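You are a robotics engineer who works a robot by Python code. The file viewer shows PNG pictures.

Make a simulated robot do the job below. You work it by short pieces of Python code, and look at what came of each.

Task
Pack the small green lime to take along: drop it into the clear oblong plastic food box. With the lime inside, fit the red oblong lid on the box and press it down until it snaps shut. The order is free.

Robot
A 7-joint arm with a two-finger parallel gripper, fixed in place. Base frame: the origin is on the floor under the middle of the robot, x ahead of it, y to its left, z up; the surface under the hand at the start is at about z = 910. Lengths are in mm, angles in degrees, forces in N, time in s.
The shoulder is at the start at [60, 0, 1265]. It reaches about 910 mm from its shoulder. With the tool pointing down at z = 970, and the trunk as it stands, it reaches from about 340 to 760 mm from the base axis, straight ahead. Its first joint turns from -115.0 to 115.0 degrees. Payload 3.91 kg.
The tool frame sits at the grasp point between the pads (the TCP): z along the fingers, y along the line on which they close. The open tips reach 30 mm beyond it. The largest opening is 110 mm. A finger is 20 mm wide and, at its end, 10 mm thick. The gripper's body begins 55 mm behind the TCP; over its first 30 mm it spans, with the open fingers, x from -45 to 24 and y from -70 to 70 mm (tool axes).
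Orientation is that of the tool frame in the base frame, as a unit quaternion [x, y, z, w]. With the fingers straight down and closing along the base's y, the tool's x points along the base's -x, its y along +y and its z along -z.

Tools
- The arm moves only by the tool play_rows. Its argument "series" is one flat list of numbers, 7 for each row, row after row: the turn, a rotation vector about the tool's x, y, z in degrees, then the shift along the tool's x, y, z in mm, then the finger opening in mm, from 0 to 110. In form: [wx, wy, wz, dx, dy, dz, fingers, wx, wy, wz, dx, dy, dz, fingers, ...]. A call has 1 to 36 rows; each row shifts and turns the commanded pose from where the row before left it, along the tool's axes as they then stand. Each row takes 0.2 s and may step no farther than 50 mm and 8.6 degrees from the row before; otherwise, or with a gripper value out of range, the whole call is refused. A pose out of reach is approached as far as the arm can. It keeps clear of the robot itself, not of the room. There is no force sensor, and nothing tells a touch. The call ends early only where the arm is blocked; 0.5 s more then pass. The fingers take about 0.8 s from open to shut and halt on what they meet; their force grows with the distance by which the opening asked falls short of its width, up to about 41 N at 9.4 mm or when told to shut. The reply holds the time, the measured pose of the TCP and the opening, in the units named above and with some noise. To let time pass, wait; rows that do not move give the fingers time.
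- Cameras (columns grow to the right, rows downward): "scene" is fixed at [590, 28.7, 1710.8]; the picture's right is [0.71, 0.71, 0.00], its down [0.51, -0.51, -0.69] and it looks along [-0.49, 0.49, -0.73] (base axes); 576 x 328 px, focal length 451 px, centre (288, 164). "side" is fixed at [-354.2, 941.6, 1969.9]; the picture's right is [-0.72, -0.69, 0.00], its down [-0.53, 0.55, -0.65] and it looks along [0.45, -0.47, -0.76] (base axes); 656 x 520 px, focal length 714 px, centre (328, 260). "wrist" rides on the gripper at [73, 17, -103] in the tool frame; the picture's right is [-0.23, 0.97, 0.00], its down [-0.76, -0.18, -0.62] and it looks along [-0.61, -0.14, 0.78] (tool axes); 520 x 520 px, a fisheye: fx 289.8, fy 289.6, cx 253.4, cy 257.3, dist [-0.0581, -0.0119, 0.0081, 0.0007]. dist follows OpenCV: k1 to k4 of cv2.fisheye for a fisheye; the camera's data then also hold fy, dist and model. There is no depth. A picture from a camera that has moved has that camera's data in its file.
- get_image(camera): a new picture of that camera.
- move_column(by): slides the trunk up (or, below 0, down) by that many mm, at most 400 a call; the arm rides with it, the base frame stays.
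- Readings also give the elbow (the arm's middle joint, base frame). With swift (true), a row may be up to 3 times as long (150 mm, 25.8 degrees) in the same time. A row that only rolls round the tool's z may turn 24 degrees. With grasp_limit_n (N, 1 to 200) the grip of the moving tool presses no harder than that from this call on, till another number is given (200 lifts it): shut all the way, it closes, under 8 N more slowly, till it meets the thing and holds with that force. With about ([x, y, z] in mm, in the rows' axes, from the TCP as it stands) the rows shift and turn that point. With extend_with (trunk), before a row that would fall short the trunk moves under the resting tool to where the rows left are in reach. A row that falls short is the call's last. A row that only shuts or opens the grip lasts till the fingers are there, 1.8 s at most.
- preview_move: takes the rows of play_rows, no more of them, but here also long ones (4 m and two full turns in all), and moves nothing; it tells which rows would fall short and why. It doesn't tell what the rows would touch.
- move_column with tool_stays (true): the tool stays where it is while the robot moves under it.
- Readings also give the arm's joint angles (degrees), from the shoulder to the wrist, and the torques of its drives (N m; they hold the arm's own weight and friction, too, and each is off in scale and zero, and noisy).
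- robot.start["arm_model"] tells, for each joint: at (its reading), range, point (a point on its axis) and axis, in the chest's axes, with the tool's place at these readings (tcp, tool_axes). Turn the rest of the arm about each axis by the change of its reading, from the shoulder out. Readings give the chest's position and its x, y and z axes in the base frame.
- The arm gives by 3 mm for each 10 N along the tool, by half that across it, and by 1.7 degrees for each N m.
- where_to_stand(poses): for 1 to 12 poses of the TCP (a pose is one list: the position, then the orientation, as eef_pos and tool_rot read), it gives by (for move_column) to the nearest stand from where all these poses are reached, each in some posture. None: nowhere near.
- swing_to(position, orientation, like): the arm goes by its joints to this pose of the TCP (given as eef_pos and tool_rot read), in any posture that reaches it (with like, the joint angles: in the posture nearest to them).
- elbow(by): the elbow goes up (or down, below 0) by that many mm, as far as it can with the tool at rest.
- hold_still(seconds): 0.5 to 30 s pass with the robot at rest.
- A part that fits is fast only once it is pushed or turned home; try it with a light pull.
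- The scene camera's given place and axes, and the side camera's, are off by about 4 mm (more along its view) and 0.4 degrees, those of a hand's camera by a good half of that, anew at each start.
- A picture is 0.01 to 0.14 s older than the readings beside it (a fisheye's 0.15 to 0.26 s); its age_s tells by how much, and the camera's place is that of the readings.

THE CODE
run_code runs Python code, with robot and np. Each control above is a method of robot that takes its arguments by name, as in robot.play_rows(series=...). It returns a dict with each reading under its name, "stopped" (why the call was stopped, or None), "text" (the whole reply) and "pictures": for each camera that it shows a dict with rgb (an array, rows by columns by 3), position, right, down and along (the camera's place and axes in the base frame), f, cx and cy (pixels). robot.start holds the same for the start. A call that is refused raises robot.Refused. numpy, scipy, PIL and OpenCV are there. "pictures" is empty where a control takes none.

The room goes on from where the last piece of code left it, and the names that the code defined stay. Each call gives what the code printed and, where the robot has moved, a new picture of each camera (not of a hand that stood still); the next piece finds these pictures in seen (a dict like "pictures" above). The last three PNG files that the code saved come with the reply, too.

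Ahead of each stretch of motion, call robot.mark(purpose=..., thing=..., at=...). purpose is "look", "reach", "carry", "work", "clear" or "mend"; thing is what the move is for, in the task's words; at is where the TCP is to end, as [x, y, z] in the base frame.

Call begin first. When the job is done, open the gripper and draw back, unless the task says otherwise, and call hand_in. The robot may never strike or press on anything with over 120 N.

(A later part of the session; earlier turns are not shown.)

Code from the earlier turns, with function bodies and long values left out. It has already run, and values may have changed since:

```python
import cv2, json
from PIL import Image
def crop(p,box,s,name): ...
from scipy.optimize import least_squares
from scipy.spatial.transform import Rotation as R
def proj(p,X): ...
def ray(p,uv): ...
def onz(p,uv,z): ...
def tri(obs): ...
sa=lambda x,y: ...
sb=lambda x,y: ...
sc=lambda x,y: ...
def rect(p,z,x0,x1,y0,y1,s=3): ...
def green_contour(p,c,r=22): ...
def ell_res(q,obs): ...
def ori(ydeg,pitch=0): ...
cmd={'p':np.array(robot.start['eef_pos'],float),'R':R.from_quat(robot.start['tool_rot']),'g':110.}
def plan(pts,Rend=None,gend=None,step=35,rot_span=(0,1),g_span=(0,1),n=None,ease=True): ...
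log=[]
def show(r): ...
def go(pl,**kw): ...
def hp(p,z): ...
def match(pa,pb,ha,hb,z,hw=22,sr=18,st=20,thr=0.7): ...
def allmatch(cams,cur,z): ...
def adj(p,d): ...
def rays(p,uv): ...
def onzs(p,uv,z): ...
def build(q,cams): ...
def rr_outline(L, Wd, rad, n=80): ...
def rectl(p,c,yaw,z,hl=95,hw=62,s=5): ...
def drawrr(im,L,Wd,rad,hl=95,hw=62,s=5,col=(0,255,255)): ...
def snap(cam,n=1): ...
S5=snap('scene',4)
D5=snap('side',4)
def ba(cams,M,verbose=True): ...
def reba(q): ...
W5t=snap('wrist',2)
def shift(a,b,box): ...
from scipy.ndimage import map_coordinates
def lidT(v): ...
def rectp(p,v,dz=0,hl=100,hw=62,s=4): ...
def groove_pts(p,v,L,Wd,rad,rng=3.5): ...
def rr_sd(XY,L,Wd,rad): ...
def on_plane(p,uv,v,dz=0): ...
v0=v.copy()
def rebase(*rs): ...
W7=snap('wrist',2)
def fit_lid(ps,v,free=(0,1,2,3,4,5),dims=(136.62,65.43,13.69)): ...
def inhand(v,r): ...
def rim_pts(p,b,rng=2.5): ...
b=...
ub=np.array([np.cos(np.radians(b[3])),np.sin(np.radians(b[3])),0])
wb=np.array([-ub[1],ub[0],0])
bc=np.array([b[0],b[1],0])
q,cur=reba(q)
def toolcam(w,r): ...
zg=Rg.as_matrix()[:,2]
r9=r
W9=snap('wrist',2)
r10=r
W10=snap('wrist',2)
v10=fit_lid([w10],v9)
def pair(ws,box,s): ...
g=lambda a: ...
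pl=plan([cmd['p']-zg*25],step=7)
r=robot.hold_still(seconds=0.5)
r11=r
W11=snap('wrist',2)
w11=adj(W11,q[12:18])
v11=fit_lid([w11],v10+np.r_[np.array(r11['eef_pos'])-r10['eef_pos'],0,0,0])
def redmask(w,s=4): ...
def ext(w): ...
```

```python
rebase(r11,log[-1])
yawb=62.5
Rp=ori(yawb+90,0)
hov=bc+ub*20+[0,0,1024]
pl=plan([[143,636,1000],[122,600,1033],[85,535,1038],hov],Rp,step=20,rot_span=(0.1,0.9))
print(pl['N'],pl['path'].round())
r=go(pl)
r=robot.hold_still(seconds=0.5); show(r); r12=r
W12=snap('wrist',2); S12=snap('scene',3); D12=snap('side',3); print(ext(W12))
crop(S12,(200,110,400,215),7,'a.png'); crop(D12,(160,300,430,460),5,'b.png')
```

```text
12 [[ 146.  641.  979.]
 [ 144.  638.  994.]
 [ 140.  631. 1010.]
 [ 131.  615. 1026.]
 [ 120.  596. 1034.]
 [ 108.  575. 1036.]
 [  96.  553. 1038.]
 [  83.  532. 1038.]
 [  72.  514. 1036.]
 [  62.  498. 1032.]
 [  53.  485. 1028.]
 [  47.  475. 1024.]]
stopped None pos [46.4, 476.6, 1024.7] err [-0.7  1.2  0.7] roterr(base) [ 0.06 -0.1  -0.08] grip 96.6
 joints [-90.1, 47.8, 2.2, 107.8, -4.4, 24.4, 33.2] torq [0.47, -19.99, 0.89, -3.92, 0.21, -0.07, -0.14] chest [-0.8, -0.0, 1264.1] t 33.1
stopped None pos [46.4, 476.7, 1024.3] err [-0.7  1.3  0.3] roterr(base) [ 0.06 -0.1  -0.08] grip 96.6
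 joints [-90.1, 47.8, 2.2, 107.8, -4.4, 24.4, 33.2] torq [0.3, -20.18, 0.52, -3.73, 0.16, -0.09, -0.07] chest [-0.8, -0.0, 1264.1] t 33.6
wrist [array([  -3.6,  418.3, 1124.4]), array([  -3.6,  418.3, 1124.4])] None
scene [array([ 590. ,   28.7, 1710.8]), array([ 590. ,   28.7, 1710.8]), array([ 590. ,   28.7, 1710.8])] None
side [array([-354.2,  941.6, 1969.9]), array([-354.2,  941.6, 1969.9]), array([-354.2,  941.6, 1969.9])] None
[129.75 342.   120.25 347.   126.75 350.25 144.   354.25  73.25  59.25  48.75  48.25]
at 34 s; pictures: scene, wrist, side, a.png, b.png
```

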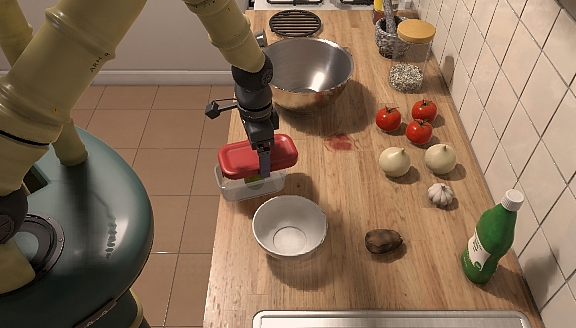

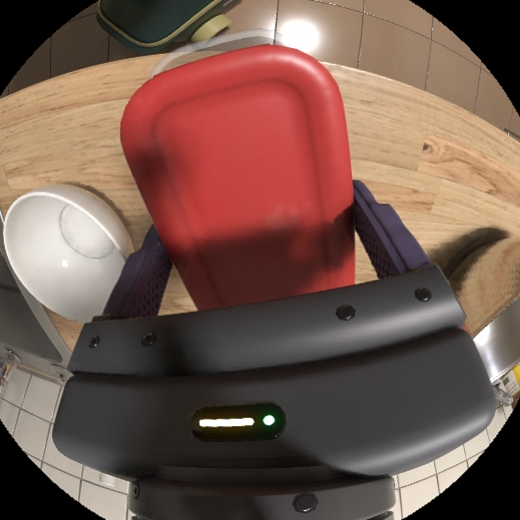

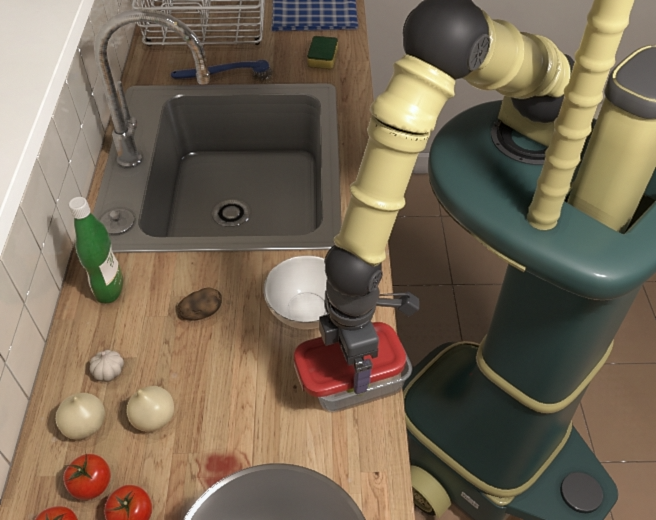

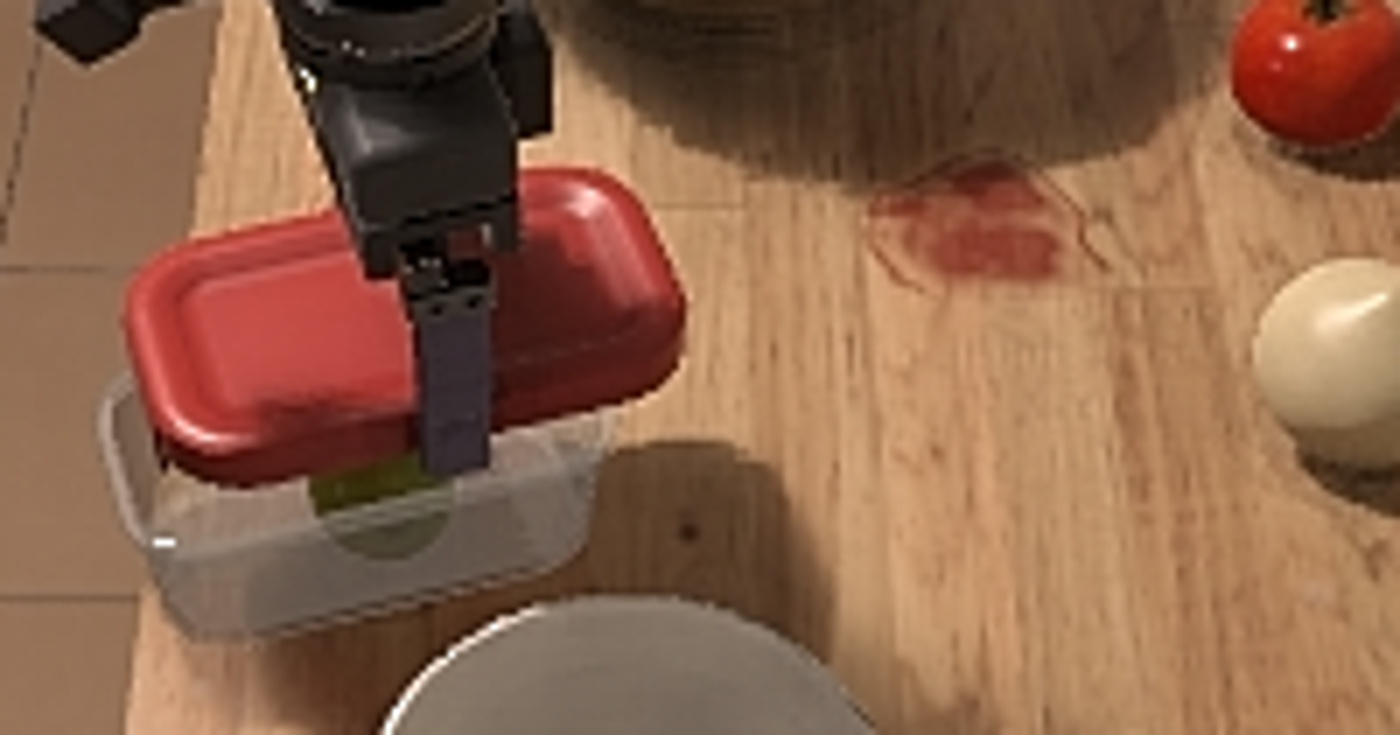

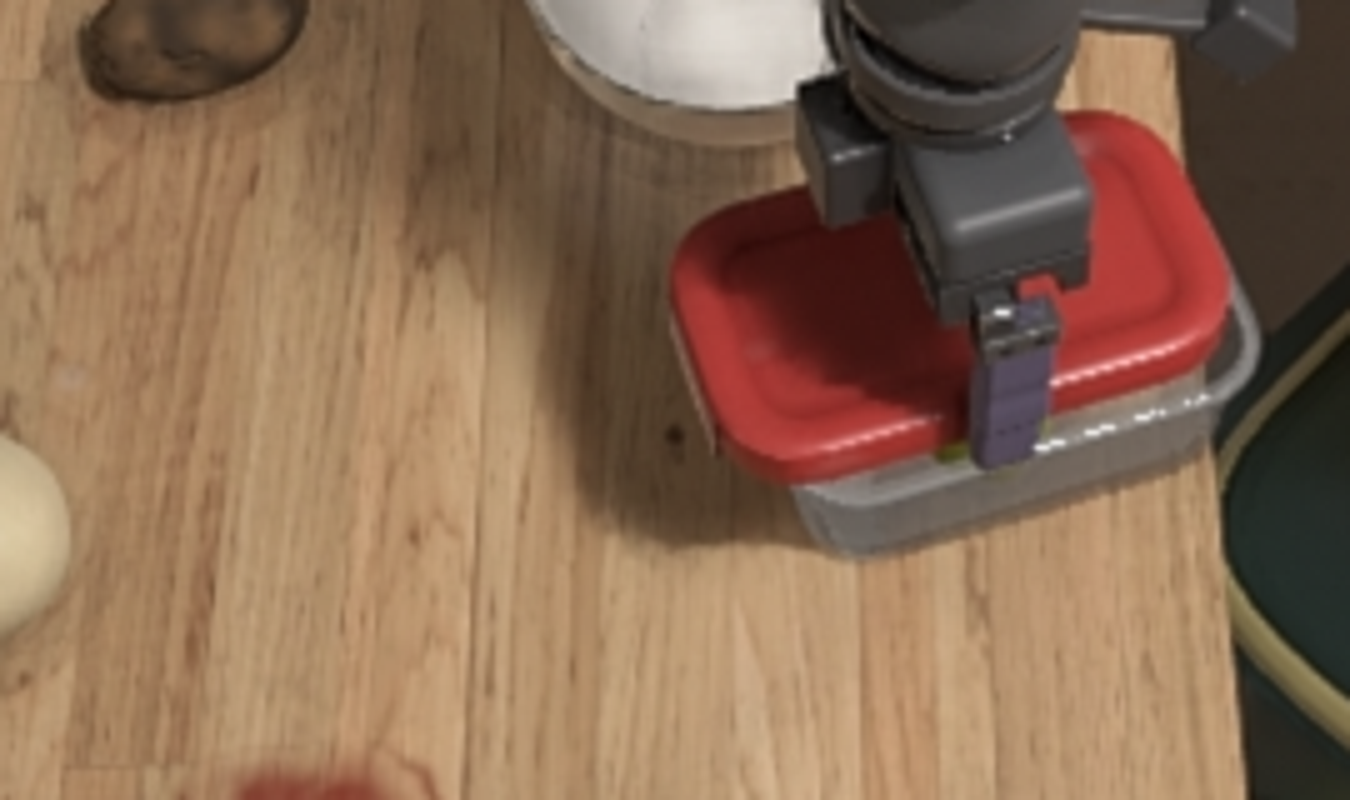

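```python
w12=adj(W12,q[12:18]); s12=adj(S12,q[:6]); d12=adj(D12,q[6:12])
Rt=R.from_quat(r12['tool_rot']); pt=np.array(r12['eef_pos'])
vi=np.r_[pt+Rt.apply([2,-1,12.5]),62.5,0,0]
v12w=fit_lid([w12],vi); inhand(v12w,r12)
v12f=fit_lid([s12,d12],vi); inhand(v12f,r12)
v12=fit_lid([w12,s12,d12],vi); inhand(v12,r12)
def overlay(p,box,s,pts,name=None):
    im=np.array(Image.fromarray(p['rgb']).crop(box).resize(((box[2]-box[0])*s,(box[3]-box[1])*s),Image.BICUBIC))
    for u in proj(p,pts): cv2.circle(im,(int(round((u[0]+.5-box[0])*s)),int(round((u[1]+.5-box[1])*s))),2,(0,255,255),-1)
    return im
c,Rm=lidT(v12)
pts,_=rr_outline(169,97.5,29)
for nm,p,box,sy in (('a.png',s12,(210,125,305,190),-1),('b.png',d12,(285,315,415,405),1)):
    Pp=[[x,y,-13.4] for x,y in pts if y*sy>15]+[[sx*86,sy*24,dz] for sx in (-1,1) for dz in (-5,-10,-15,-20,-25)]
    Image.fromarray(overlay(p,box,16 if sy<0 else 12,c+Rm.apply(Pp))).save(nm)
```

```text
lid [  45.6   473.71 1010.3    62.38   -0.49   -0.75] [34] 0.0779245276078331
in hand [ 3.04 -0.66 13.99] [ 0.69 -0.39  0.04]
lid [  46.06  474.3  1012.54   62.41   -0.51   -0.61] [34, 27] 0.2746062863940281
in hand [ 2.31 -0.8  11.76] [ 0.55 -0.41  0.01]
lid [  45.98  473.89 1011.26   62.41   -0.39    1.56] [31, 32, 29] 0.42102889067674665
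in hand [ 2.71 -0.91 13.04] [-1.62 -0.29  0.01]
at 34 s; pictures: a.png, b.png
```

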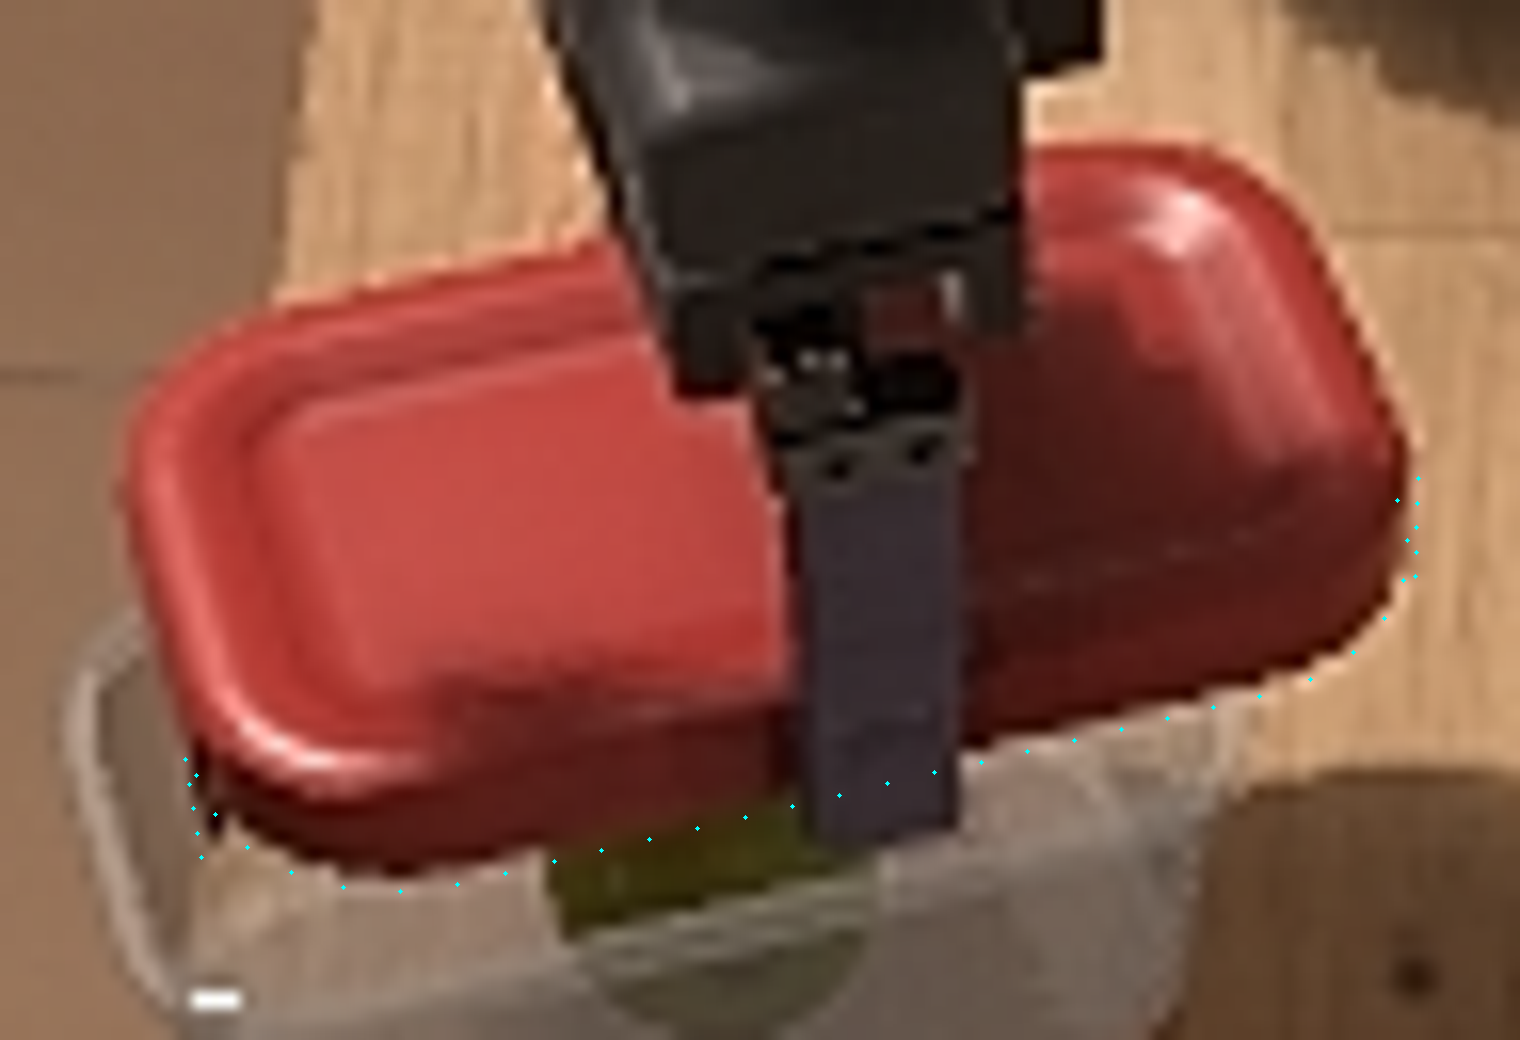

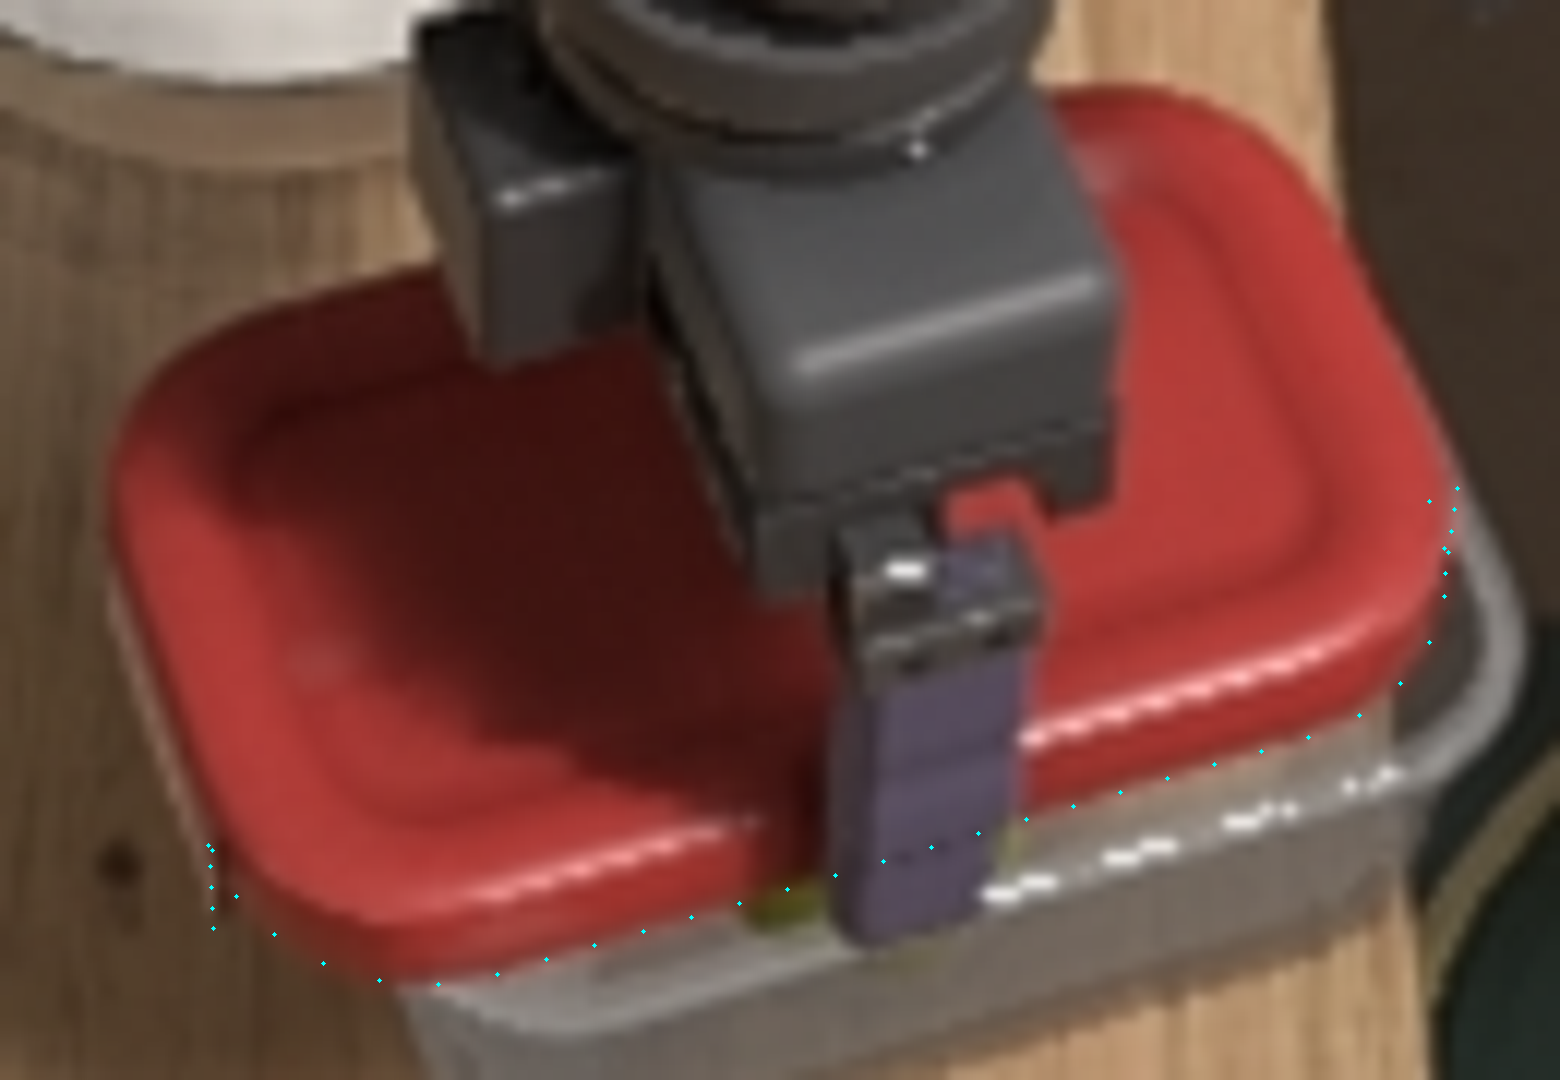

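```python
# silhouette model: stack of rounded rectangles
def sil_pts(p,v,rng=4):
    c,Rm=lidT(v); out=[]
    pts,nr=rr_outline(169.5,97.8,30); ts=np.arange(-rng,rng+8,0.1); im=p['rgb'].astype(float)
    for a,n in zip(pts,nr):
        tg=np.array([-n[1],n[0]]); pr=0
        ts=np.arange(-rng,rng+(14 if p.get('model')!='fisheye' else 0),0.1)
        for o in (-1,0,1):
            XY=a+ts[:,None]*n+o*tg; uv=proj(p,c+Rm.apply(np.c_[XY,np.zeros(len(ts))]))
            pr=pr+np.array([map_coordinates(im[...,j],uv[:,::-1].T,order=1) for j in range(3)]).T/3
        red=pr[:,0]>1.9*pr[:,1]
        if not red[:5].all() or red[-8:].any(): continue
        i=np.where(red)[0].max(); w=12 if p.get('model')=='fisheye' else 25
        i0,i1=max(i-w,0),min(i+w+5,len(ts)-1)
        inner,outer=pr[i0],pr[i1]
        if outer[2]>outer[0]-3 or outer.mean()<45: continue
        s=(pr[i0:i1+1,1]-inner[1])/(outer[1]-inner[1])
        if abs(outer[1]-inner[1])<20: continue
        j=np.argmax(s>0.5); t=np.interp(0.5,s[j-1:j+1],ts[i0+j-1:i0+j+1])
        out.append((proj(p,c+Rm.apply([*(a+t*n),0]))[0],a))
    return out
def sil_res(p,uv,v,m):
    L,Wd,rad,zt,zb,rb=m
    lev=[(zb,0),(zt-rb,0)]+[(zt-rb+rb*np.sin(t),rb*(1-np.cos(t))) for t in np.radians([15,30,45,60,75])]
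    return np.min([rr_sd(on_plane(p,uv,v,dz),L,Wd,rad)+ins for dz,ins in lev],0)
s5=adj(S5,q[:6]); d5=adj(D5,q[6:12])
vT=fit_lid([cur[i] for i in (0,1,2,5,6,7,8)],v0)
def keep(o): return np.array([u for u,a in o if not(abs(a[0])>80 and abs(a[1])<27)])
obs=[(p,keep(sil_pts(p,vT))) for p in [s5,d5]+[cur[i] for i in (2,5,6,7,8)]]
print([len(o[1]) for o in obs])
def f(x):
    v=vT.copy(); v[:2]=x[:2]; v[3:6]=x[2:5]
    return np.concatenate([sil_res(p,uv,v,x[5:]) for p,uv in obs])
rs=least_squares(f,[*vT[:2],*vT[3:6],169.5,97.8,30,2,-12.5,4],loss='cauchy',f_scale=0.4); print(rs.x,np.median(abs(rs.fun))); mS=rs.x[5:]
vH=v12f.copy()
ob12=[(p,keep(sil_pts(p,vH))) for p in (w12,s12,d12)]; print([len(o[1]) for o in ob12])
for sel in ([0],[1,2],[0,1,2]):
    rs=least_squares(lambda v:np.r_[np.concatenate([sil_res(*ob12[i],v,mS) for i in sel]),(v[4:6]-[-0.2,-0.4])*.5],vH,loss='cauchy',f_scale=0.4)
    print(sel,rs.x,np.median(abs(rs.fun))); inhand(rs.x,r12)
vS=rs.x
```

```text
lid [149.71 644.1  929.36  44.98  -3.5    0.29] [45, 51, 62, 63, 35, 62, 56] 0.2971876287379754
[27, 44, 31, 48, 23, 44, 50]
[149.96 644.23  45.04  -3.07   0.24 170.67  97.65  30.94   2.77 -13.07   3.03] 0.1294336868545622
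[28, 30, 16]
[0] [  45.6   473.92 1010.61   62.36   -0.02   -0.38] 0.047212012575978554
in hand [ 2.86 -0.56 13.68] [0.32 0.08 0.06]
[1, 2] [  45.75  474.32 1011.96   62.58   -0.16   -0.45] 0.26433788525899354
in hand [ 2.43 -0.51 12.34] [ 0.39 -0.06 -0.16]
[0, 1, 2] [  45.69  474.2  1011.64   62.42   -0.27   -0.35] 0.36568613656556276
in hand [ 2.57 -0.51 12.65] [ 0.29 -0.17  0.  ]
at 34 s; pictures: none, as the robot has not moved
```

```python
bn=b.copy()
ps=[cur[i] for i in (2,5,6,7,9)]
for it in range(3):
    obs=[(p,rim_pts(p,bn,2.2)) for p in ps]
    rs=least_squares(lambda b:np.concatenate([rr_sd(on_plane(p,uv,[*b[:4],0,0]),*b[4:7]) for p,uv in obs]),bn,loss='cauchy',f_scale=0.4); bn=rs.x
print(bn,[len(o[1]) for o in obs],np.median(abs(rs.fun)))
for nm,pp in (('W8',[cur[9]]),('fixed',[s5,d5]),('side',[d5]),('scene',[s5]),('W5',[cur[7]]),('W0',[cur[2]])):
    obs=[(p,rim_pts(p,bn,3.5 if p.get('model')!='fisheye' else 2.2)) for p in pp]
    rs=least_squares(lambda x:np.concatenate([rr_sd(on_plane(p,uv,[x[0],x[1],bn[2],x[2],0,0]),*bn[4:7])-x[3] for p,uv in obs]),[*bn[:2],bn[3],0],loss='cauchy',f_scale=0.4)
    print(nm,rs.x,[len(o[1]) for o in obs],np.median(abs(rs.fun)))
Image.fromarray(drawrr(rectl(w12,bn[:2],bn[3],bn[2],s=7),*bn[4:7],s=7)).save('a.png')
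```

```text
[ 37.6  457.45 970.06  62.49 161.69  89.34  26.33] [65, 53, 44, 67, 59] 0.2757642416848931
W8 [ 37.86 457.72  62.41  -0.19] [59] 0.15597040656045555
fixed [ 37.25 457.74  63.07  -0.03] [62, 69] 0.5076432538211645
side [ 36.91 457.87  62.71   0.02] [69] 0.2643518892893908
scene [ 37.99 458.41  62.82  -0.16] [62] 0.6228904535248231
W5 [ 37.46 457.51  62.51  -0.03] [67] 0.1782742006426706
W0 [ 37.5  457.07  62.59   0.13] [65] 0.22432861759001152
at 34 s; pictures: a.png
```

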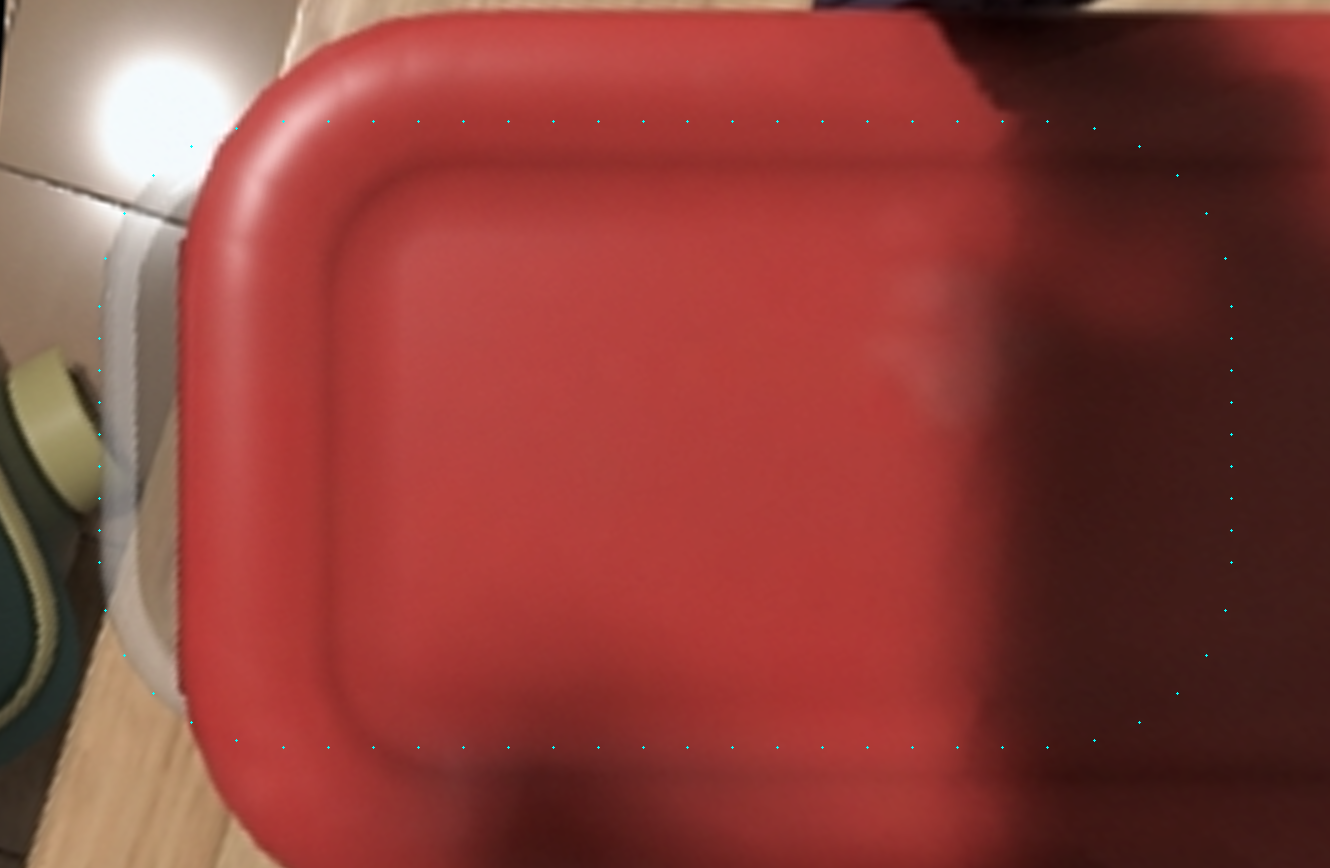

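```python
rebase(r12,log[-1])
prel=np.array([2.55,-0.52,12.6]); Rrel=R.from_rotvec([0.3,-0.1,0],degrees=True)*R.from_euler('y',180,degrees=True)
bC=np.array([37.8,457.75]); yawb=62.5
def tool_for(zl):
    Rl_=R.from_euler('z',yawb,degrees=True); Rt=Rl_*Rrel.inv()
    return np.r_[bC,zl]-Rt.apply(prel),Rt
p_,R_=tool_for(996.5); print(p_,(R_*cmd['R'].inv()).as_rotvec(degrees=True))
pl=plan([p_+ub*4+[0,0,7],p_],R_,step=7,rot_span=(0,0.7))
r=go(pl)
r=robot.hold_still(seconds=0.5); show(r); r13=r
def lidnow(r,n=3):
    Rt=R.from_quat(r['tool_rot']); c=np.array(r['eef_pos'])+Rt.apply(prel)
    vk=np.r_[c,(Rt*Rrel).as_euler('ZYX',degrees=True)]; print('by arm',vk)
    w=adj(snap('wrist',2),q[12:18]); s=adj(snap('scene',n),q[:6]); d=adj(snap('side',n),q[6:12])
    ob=[(p,keep(sil_pts(p,vk))) for p in (w,s,d)]; print([len(o[1]) for o in ob])
    for sel in ([0],[1,2],[0,1,2]):
        rs=least_squares(lambda v:np.r_[np.concatenate([sil_res(*ob[i],v,mS) for i in sel if len(ob[i][1])]),(v[4:6]-vk[4:6])*.3],vk,loss='cauchy',f_scale=0.4)
        e=rs.x[:2]-bC; print(sel,rs.x,'off along/across',round(e@ub[:2],2),round(e@wb[:2],2))
    return rs.x,w,s,d
v13,w13,s13,d13=lidnow(r13)
crop(s13,(205,125,305,205),14,'a.png'); crop(d13,(290,320,420,420),11,'b.png')
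```

```text
[  38.58  460.24 1009.1 ] [-0.01  0.41  0.08]
stopped None pos [38.4, 459.1, 1006.4] err [-0.2 -1.1 -2.7] roterr(base) [0.01 0.26 0.02] grip 96.6
 joints [-90.4, 48.9, 2.6, 110.8, -4.1, 20.2, 33.6] torq [0.29, -20.63, 1.16, -3.31, 0.23, -0.1, -0.05] chest [-0.6, 0.2, 1264.1] t 34.7
stopped None pos [38.3, 459.2, 1006.8] err [-0.3 -1.  -2.3] roterr(base) [0.01 0.26 0.02] grip 96.6
 joints [-90.4, 48.9, 2.6, 110.8, -4.1, 20.3, 33.6] torq [-0.14, -20.47, 0.59, -2.75, 0.18, -0.18, -0.08] chest [-0.8, -0.0, 1264.1] t 35.2
by arm [ 37.46 456.71 994.21  62.52   0.11   0.23]
wrist [array([  -9.4,  402.3, 1110.9]), array([  -9.4,  402.3, 1110.9])] None
scene [array([ 590. ,   28.7, 1710.8]), array([ 590. ,   28.7, 1710.8]), array([ 590. ,   28.7, 1710.8])] None
side [array([-354.2,  941.6, 1969.9]), array([-354.2,  941.6, 1969.9]), array([-354.2,  941.6, 1969.9])] None
[32, 36, 18]
[0] [ 38.27 458.38 996.45  62.48   0.33   0.34] off along/across 0.78 -0.13
[1, 2] [ 38.42 459.02 995.32  62.6   -0.01   0.63] off along/across 1.41 0.04
[0, 1, 2] [ 38.6  458.64 995.77  62.8    0.25   0.5 ] off along/across 1.16 -0.3
at 35 s; pictures: scene, wrist, side, a.png, b.png
```

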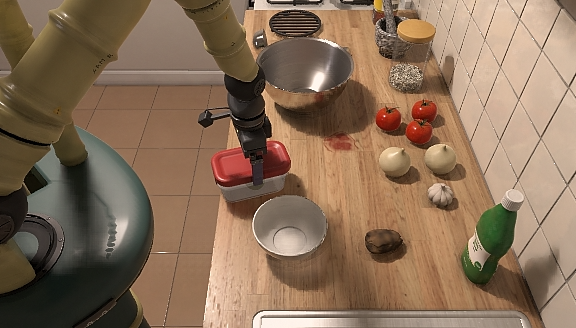

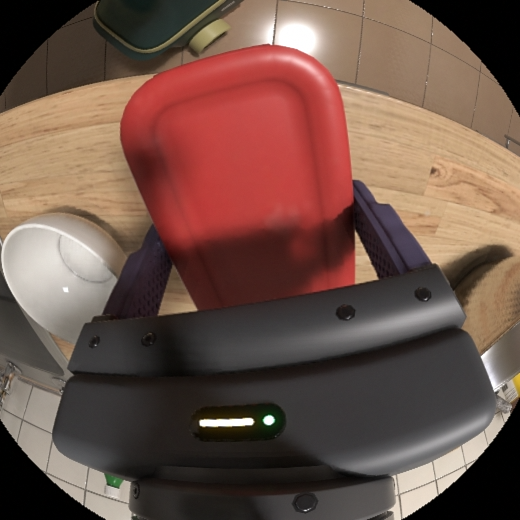

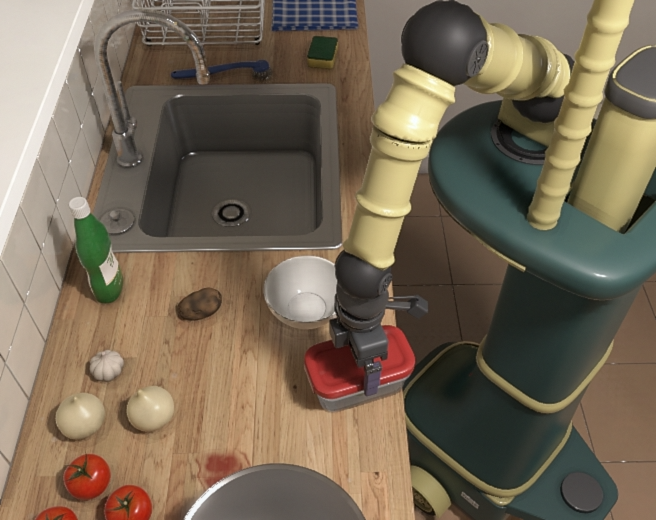

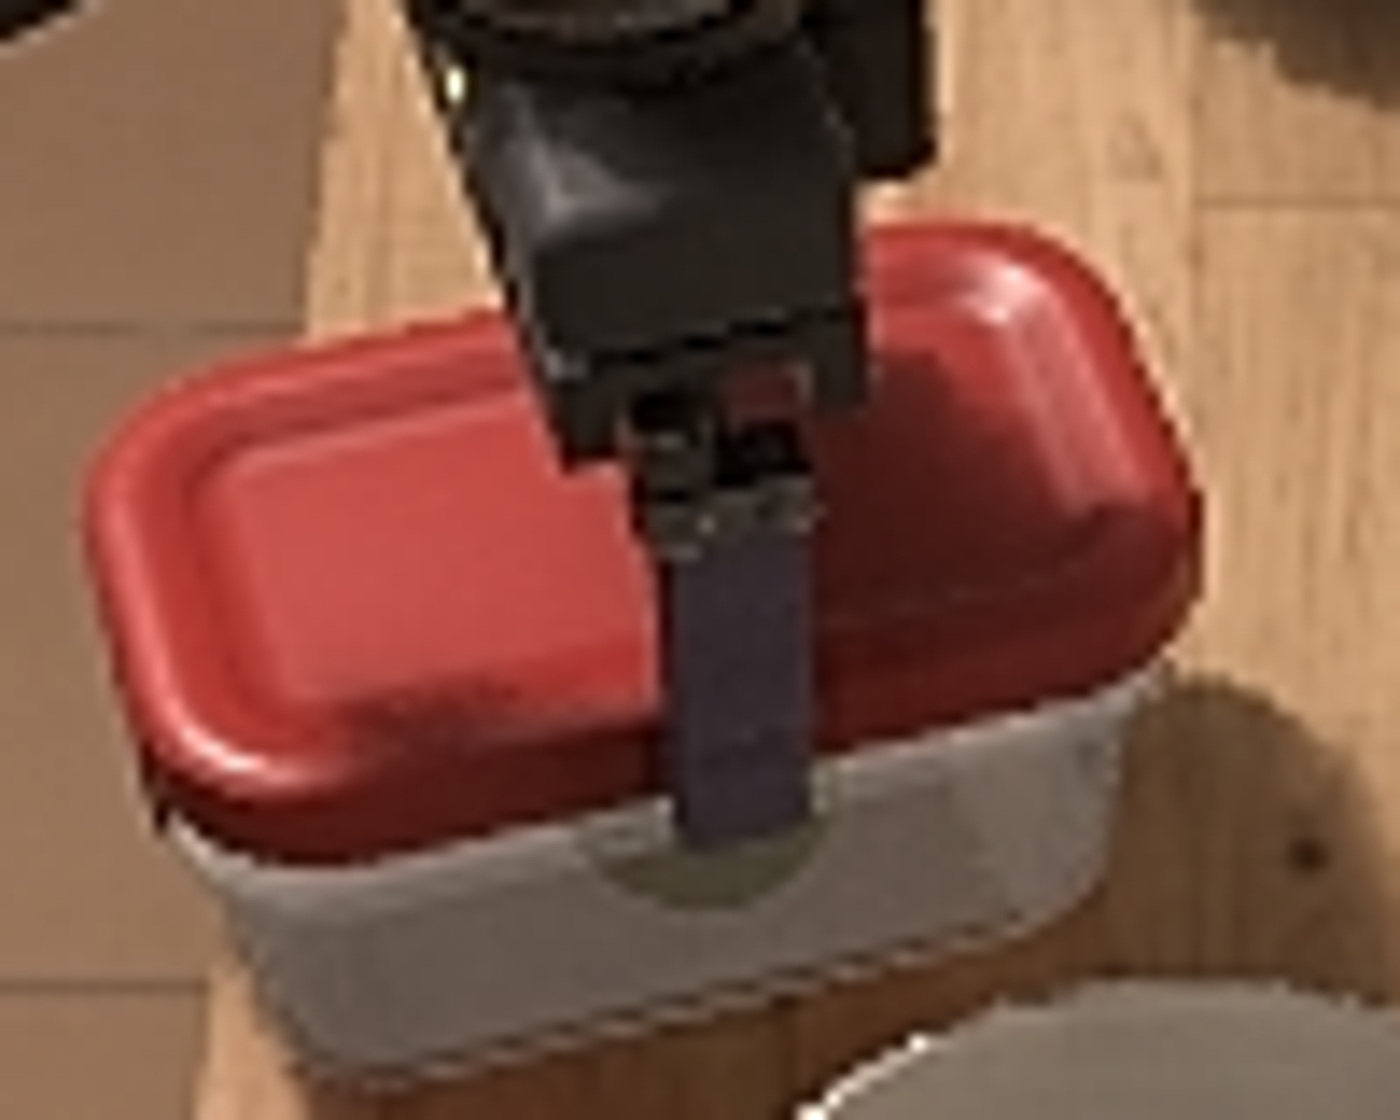

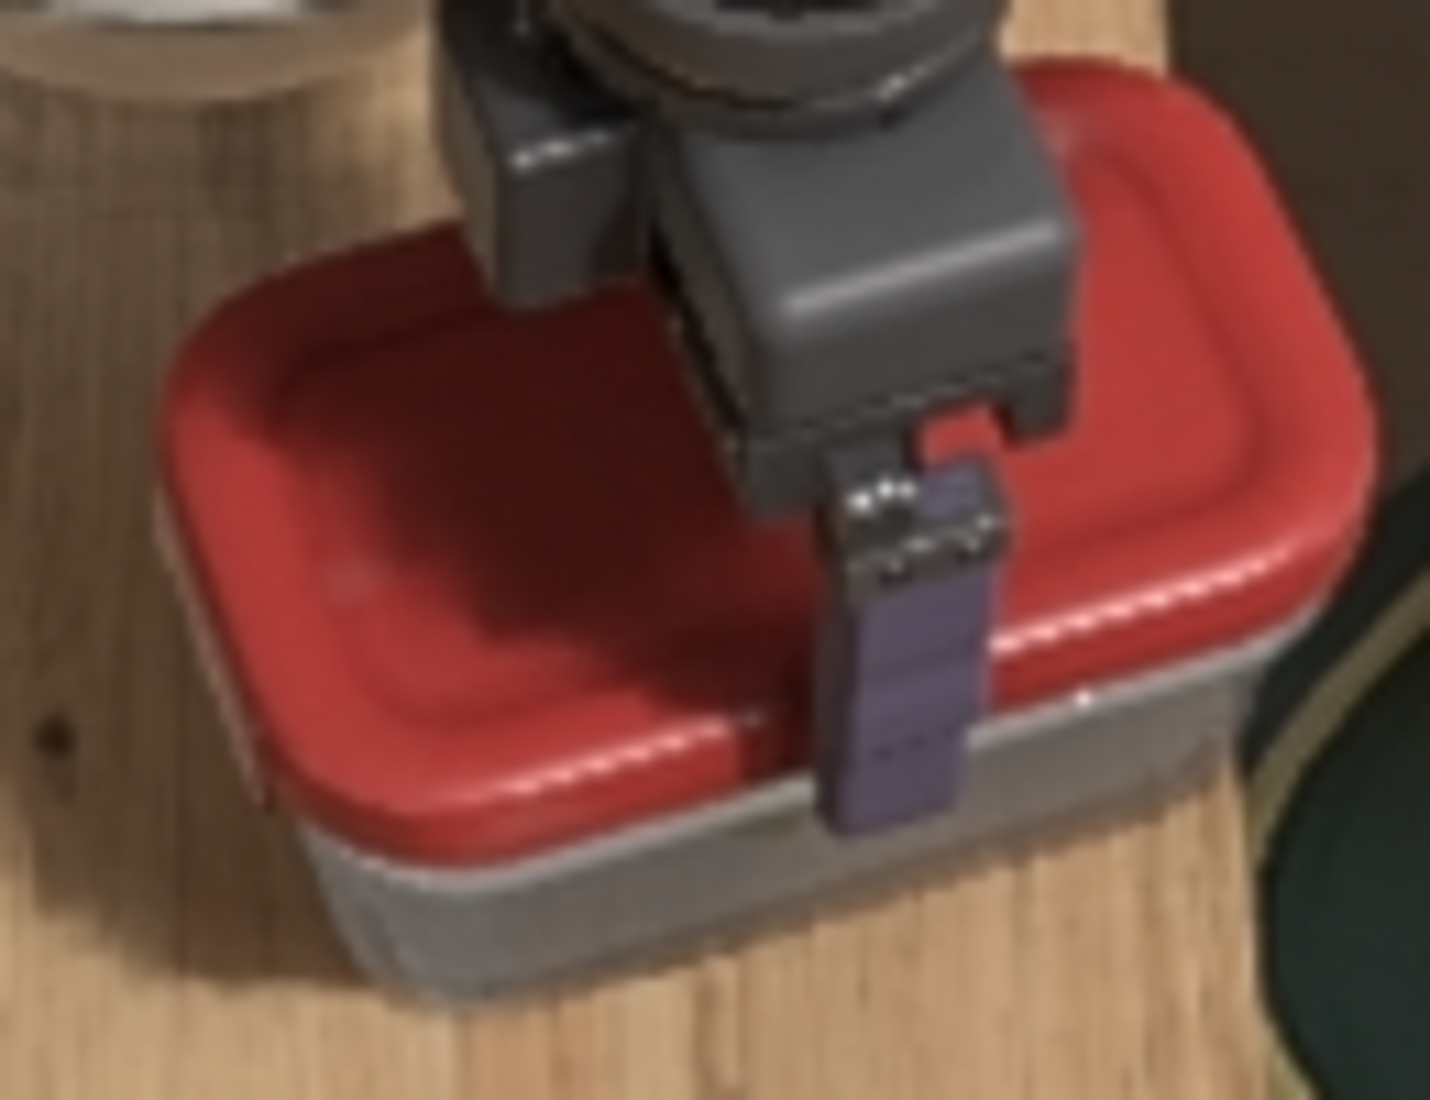

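```python
refs=[(cur[i],hp(cur[i],q[18])) for i in (2,7,9)]+[(d5,hp(d5,q[18]))]
def register(w):
    for it in range(2):
        h=hp(w,q[18]); A=[];U=[];Ls=[]
        for p,hh in refs:
            for a,b_,L,_,_ in match(p,w,hh,h,q[18],st=16):
                A.append(onz(p,a,q[18])); U.append(b_); Ls.append(L)
        A,U,Ls=map(np.array,(A,U,Ls))
        def f(d):
            e=np.einsum('nij,nj->ni',Ls,(onzs(adj(w,d),U,q[18])-A)[:,:2]).ravel()/0.4
            return np.r_[e/(1+e**2/2)**.25,d/[2,2,2,.2,.2,.2]]
        rs=least_squares(f,np.zeros(6)); w=adj(w,rs.x); print(len(A),rs.x,np.std(rs.fun))
    return w
def wfit(w,vk):
    uv=keep(sil_pts(w,vk))
    rs=least_squares(lambda v:np.r_[sil_res(w,uv,v,mS),(v[4:6]-vk[4:6])*.3],vk,loss='cauchy',f_scale=0.4)
    e=rs.x[:2]-bC; print(rs.x,'off along/across',round(e@ub[:2],2),round(e@wb[:2],2)); return rs.x
w13r=register(w13); _=wfit(w13r,v13)
```

```text
242 [ 0.76  0.05  1.14  0.08 -0.07  0.1 ] 0.165469048572382
239 [ 0.02  0.05  0.01  0.01 -0.    0.  ] 0.10470721452446313
[ 38.2  459.07 995.59  62.36   0.43   0.73] off along/across 1.35 0.25
at 35 s; pictures: none, as the robot has not moved
```

```python
rebase(r13,log[-1])
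robot.mark(purpose='work',thing='red oblong lid',at=[38.6,460.2,985])
dR=R.from_rotvec(-0.4*ub-0.15*wb,degrees=True)
p0=cmd['p'].copy()
pl=plan([p0-ub*1.3+[0,0,-2.5],p0-ub*1.3+[0,0,-8],p0-ub*1.3+[0,0,-15]],dR*cmd['R'],n=5,rot_span=(0,0.25),ease=False)
r=go(pl)
r=robot.hold_still(seconds=0.5); show(r); r14=r
v14,w14,s14,d14=lidnow(r14); _=wfit(register(w14),v14); print(ext(w14))
crop(s14,(205,125,305,205),14,'a.png'); crop(d14,(290,320,420,420),11,'b.png')
```

```text
stopped None pos [37.1, 457.2, 995.1] err [-0.7 -0.8  3.5] roterr(base) [ 0.82 -0.18 -0.1 ] grip 96.6
 joints [-91.8, 50.2, 1.5, 111.4, -4.4, 17.6, 34.5] torq [-0.62, -18.0, 0.54, -1.33, 0.14, 0.1, -0.01] chest [0.1, 0.2, 1263.8] t 36.4
stopped None pos [37.0, 457.3, 995.0] err [-0.8 -0.7  3.4] roterr(base) [ 0.88 -0.28 -0.26] grip 96.6
 joints [-91.8, 50.2, 1.4, 111.5, -4.4, 17.5, 34.5] torq [-0.26, -17.81, 0.71, -1.54, 0.16, 0.02, -0.06] chest [-0.0, 0.4, 1263.6] t 36.9
by arm [ 36.3  455.   982.36  62.26  -0.95  -0.01]
wrist [array([ -11.8,  400.3, 1096.8]), array([ -11.8,  400.3, 1096.8])] None
scene [array([ 590. ,   28.7, 1710.8]), array([ 590. ,   28.7, 1710.8]), array([ 590. ,   28.7, 1710.8])] None
side [array([-354.2,  941.6, 1969.9]), array([-354.2,  941.6, 1969.9]), array([-354.2,  941.6, 1969.9])] None
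[34, 37, 15]
[0] [ 37.41 457.69 983.63  62.35  -0.62   0.15] off along/across -0.24 0.32
[1, 2] [ 37.36 456.8  983.4   62.44  -1.09   0.17] off along/across -1.04 -0.05
[0, 1, 2] [ 37.3  457.12 983.34  62.42  -1.02   0.17] off along/across -0.79 0.15
258 [-0.53 -0.52 -0.45 -0.02 -0.02  0.09] 0.16902271820536505
258 [-0.02  0.02  0.01  0.01  0.    0.  ] 0.15157048000214599
[ 37.34 456.65 983.7   62.27  -0.59   0.26] off along/across -1.19 -0.09
[129.5  342.   120.5  346.75 126.75 350.25 143.75 354.25  72.75  59.    49.    48.  ]
at 37 s; pictures: scene, wrist, side, a.png, b.png
```

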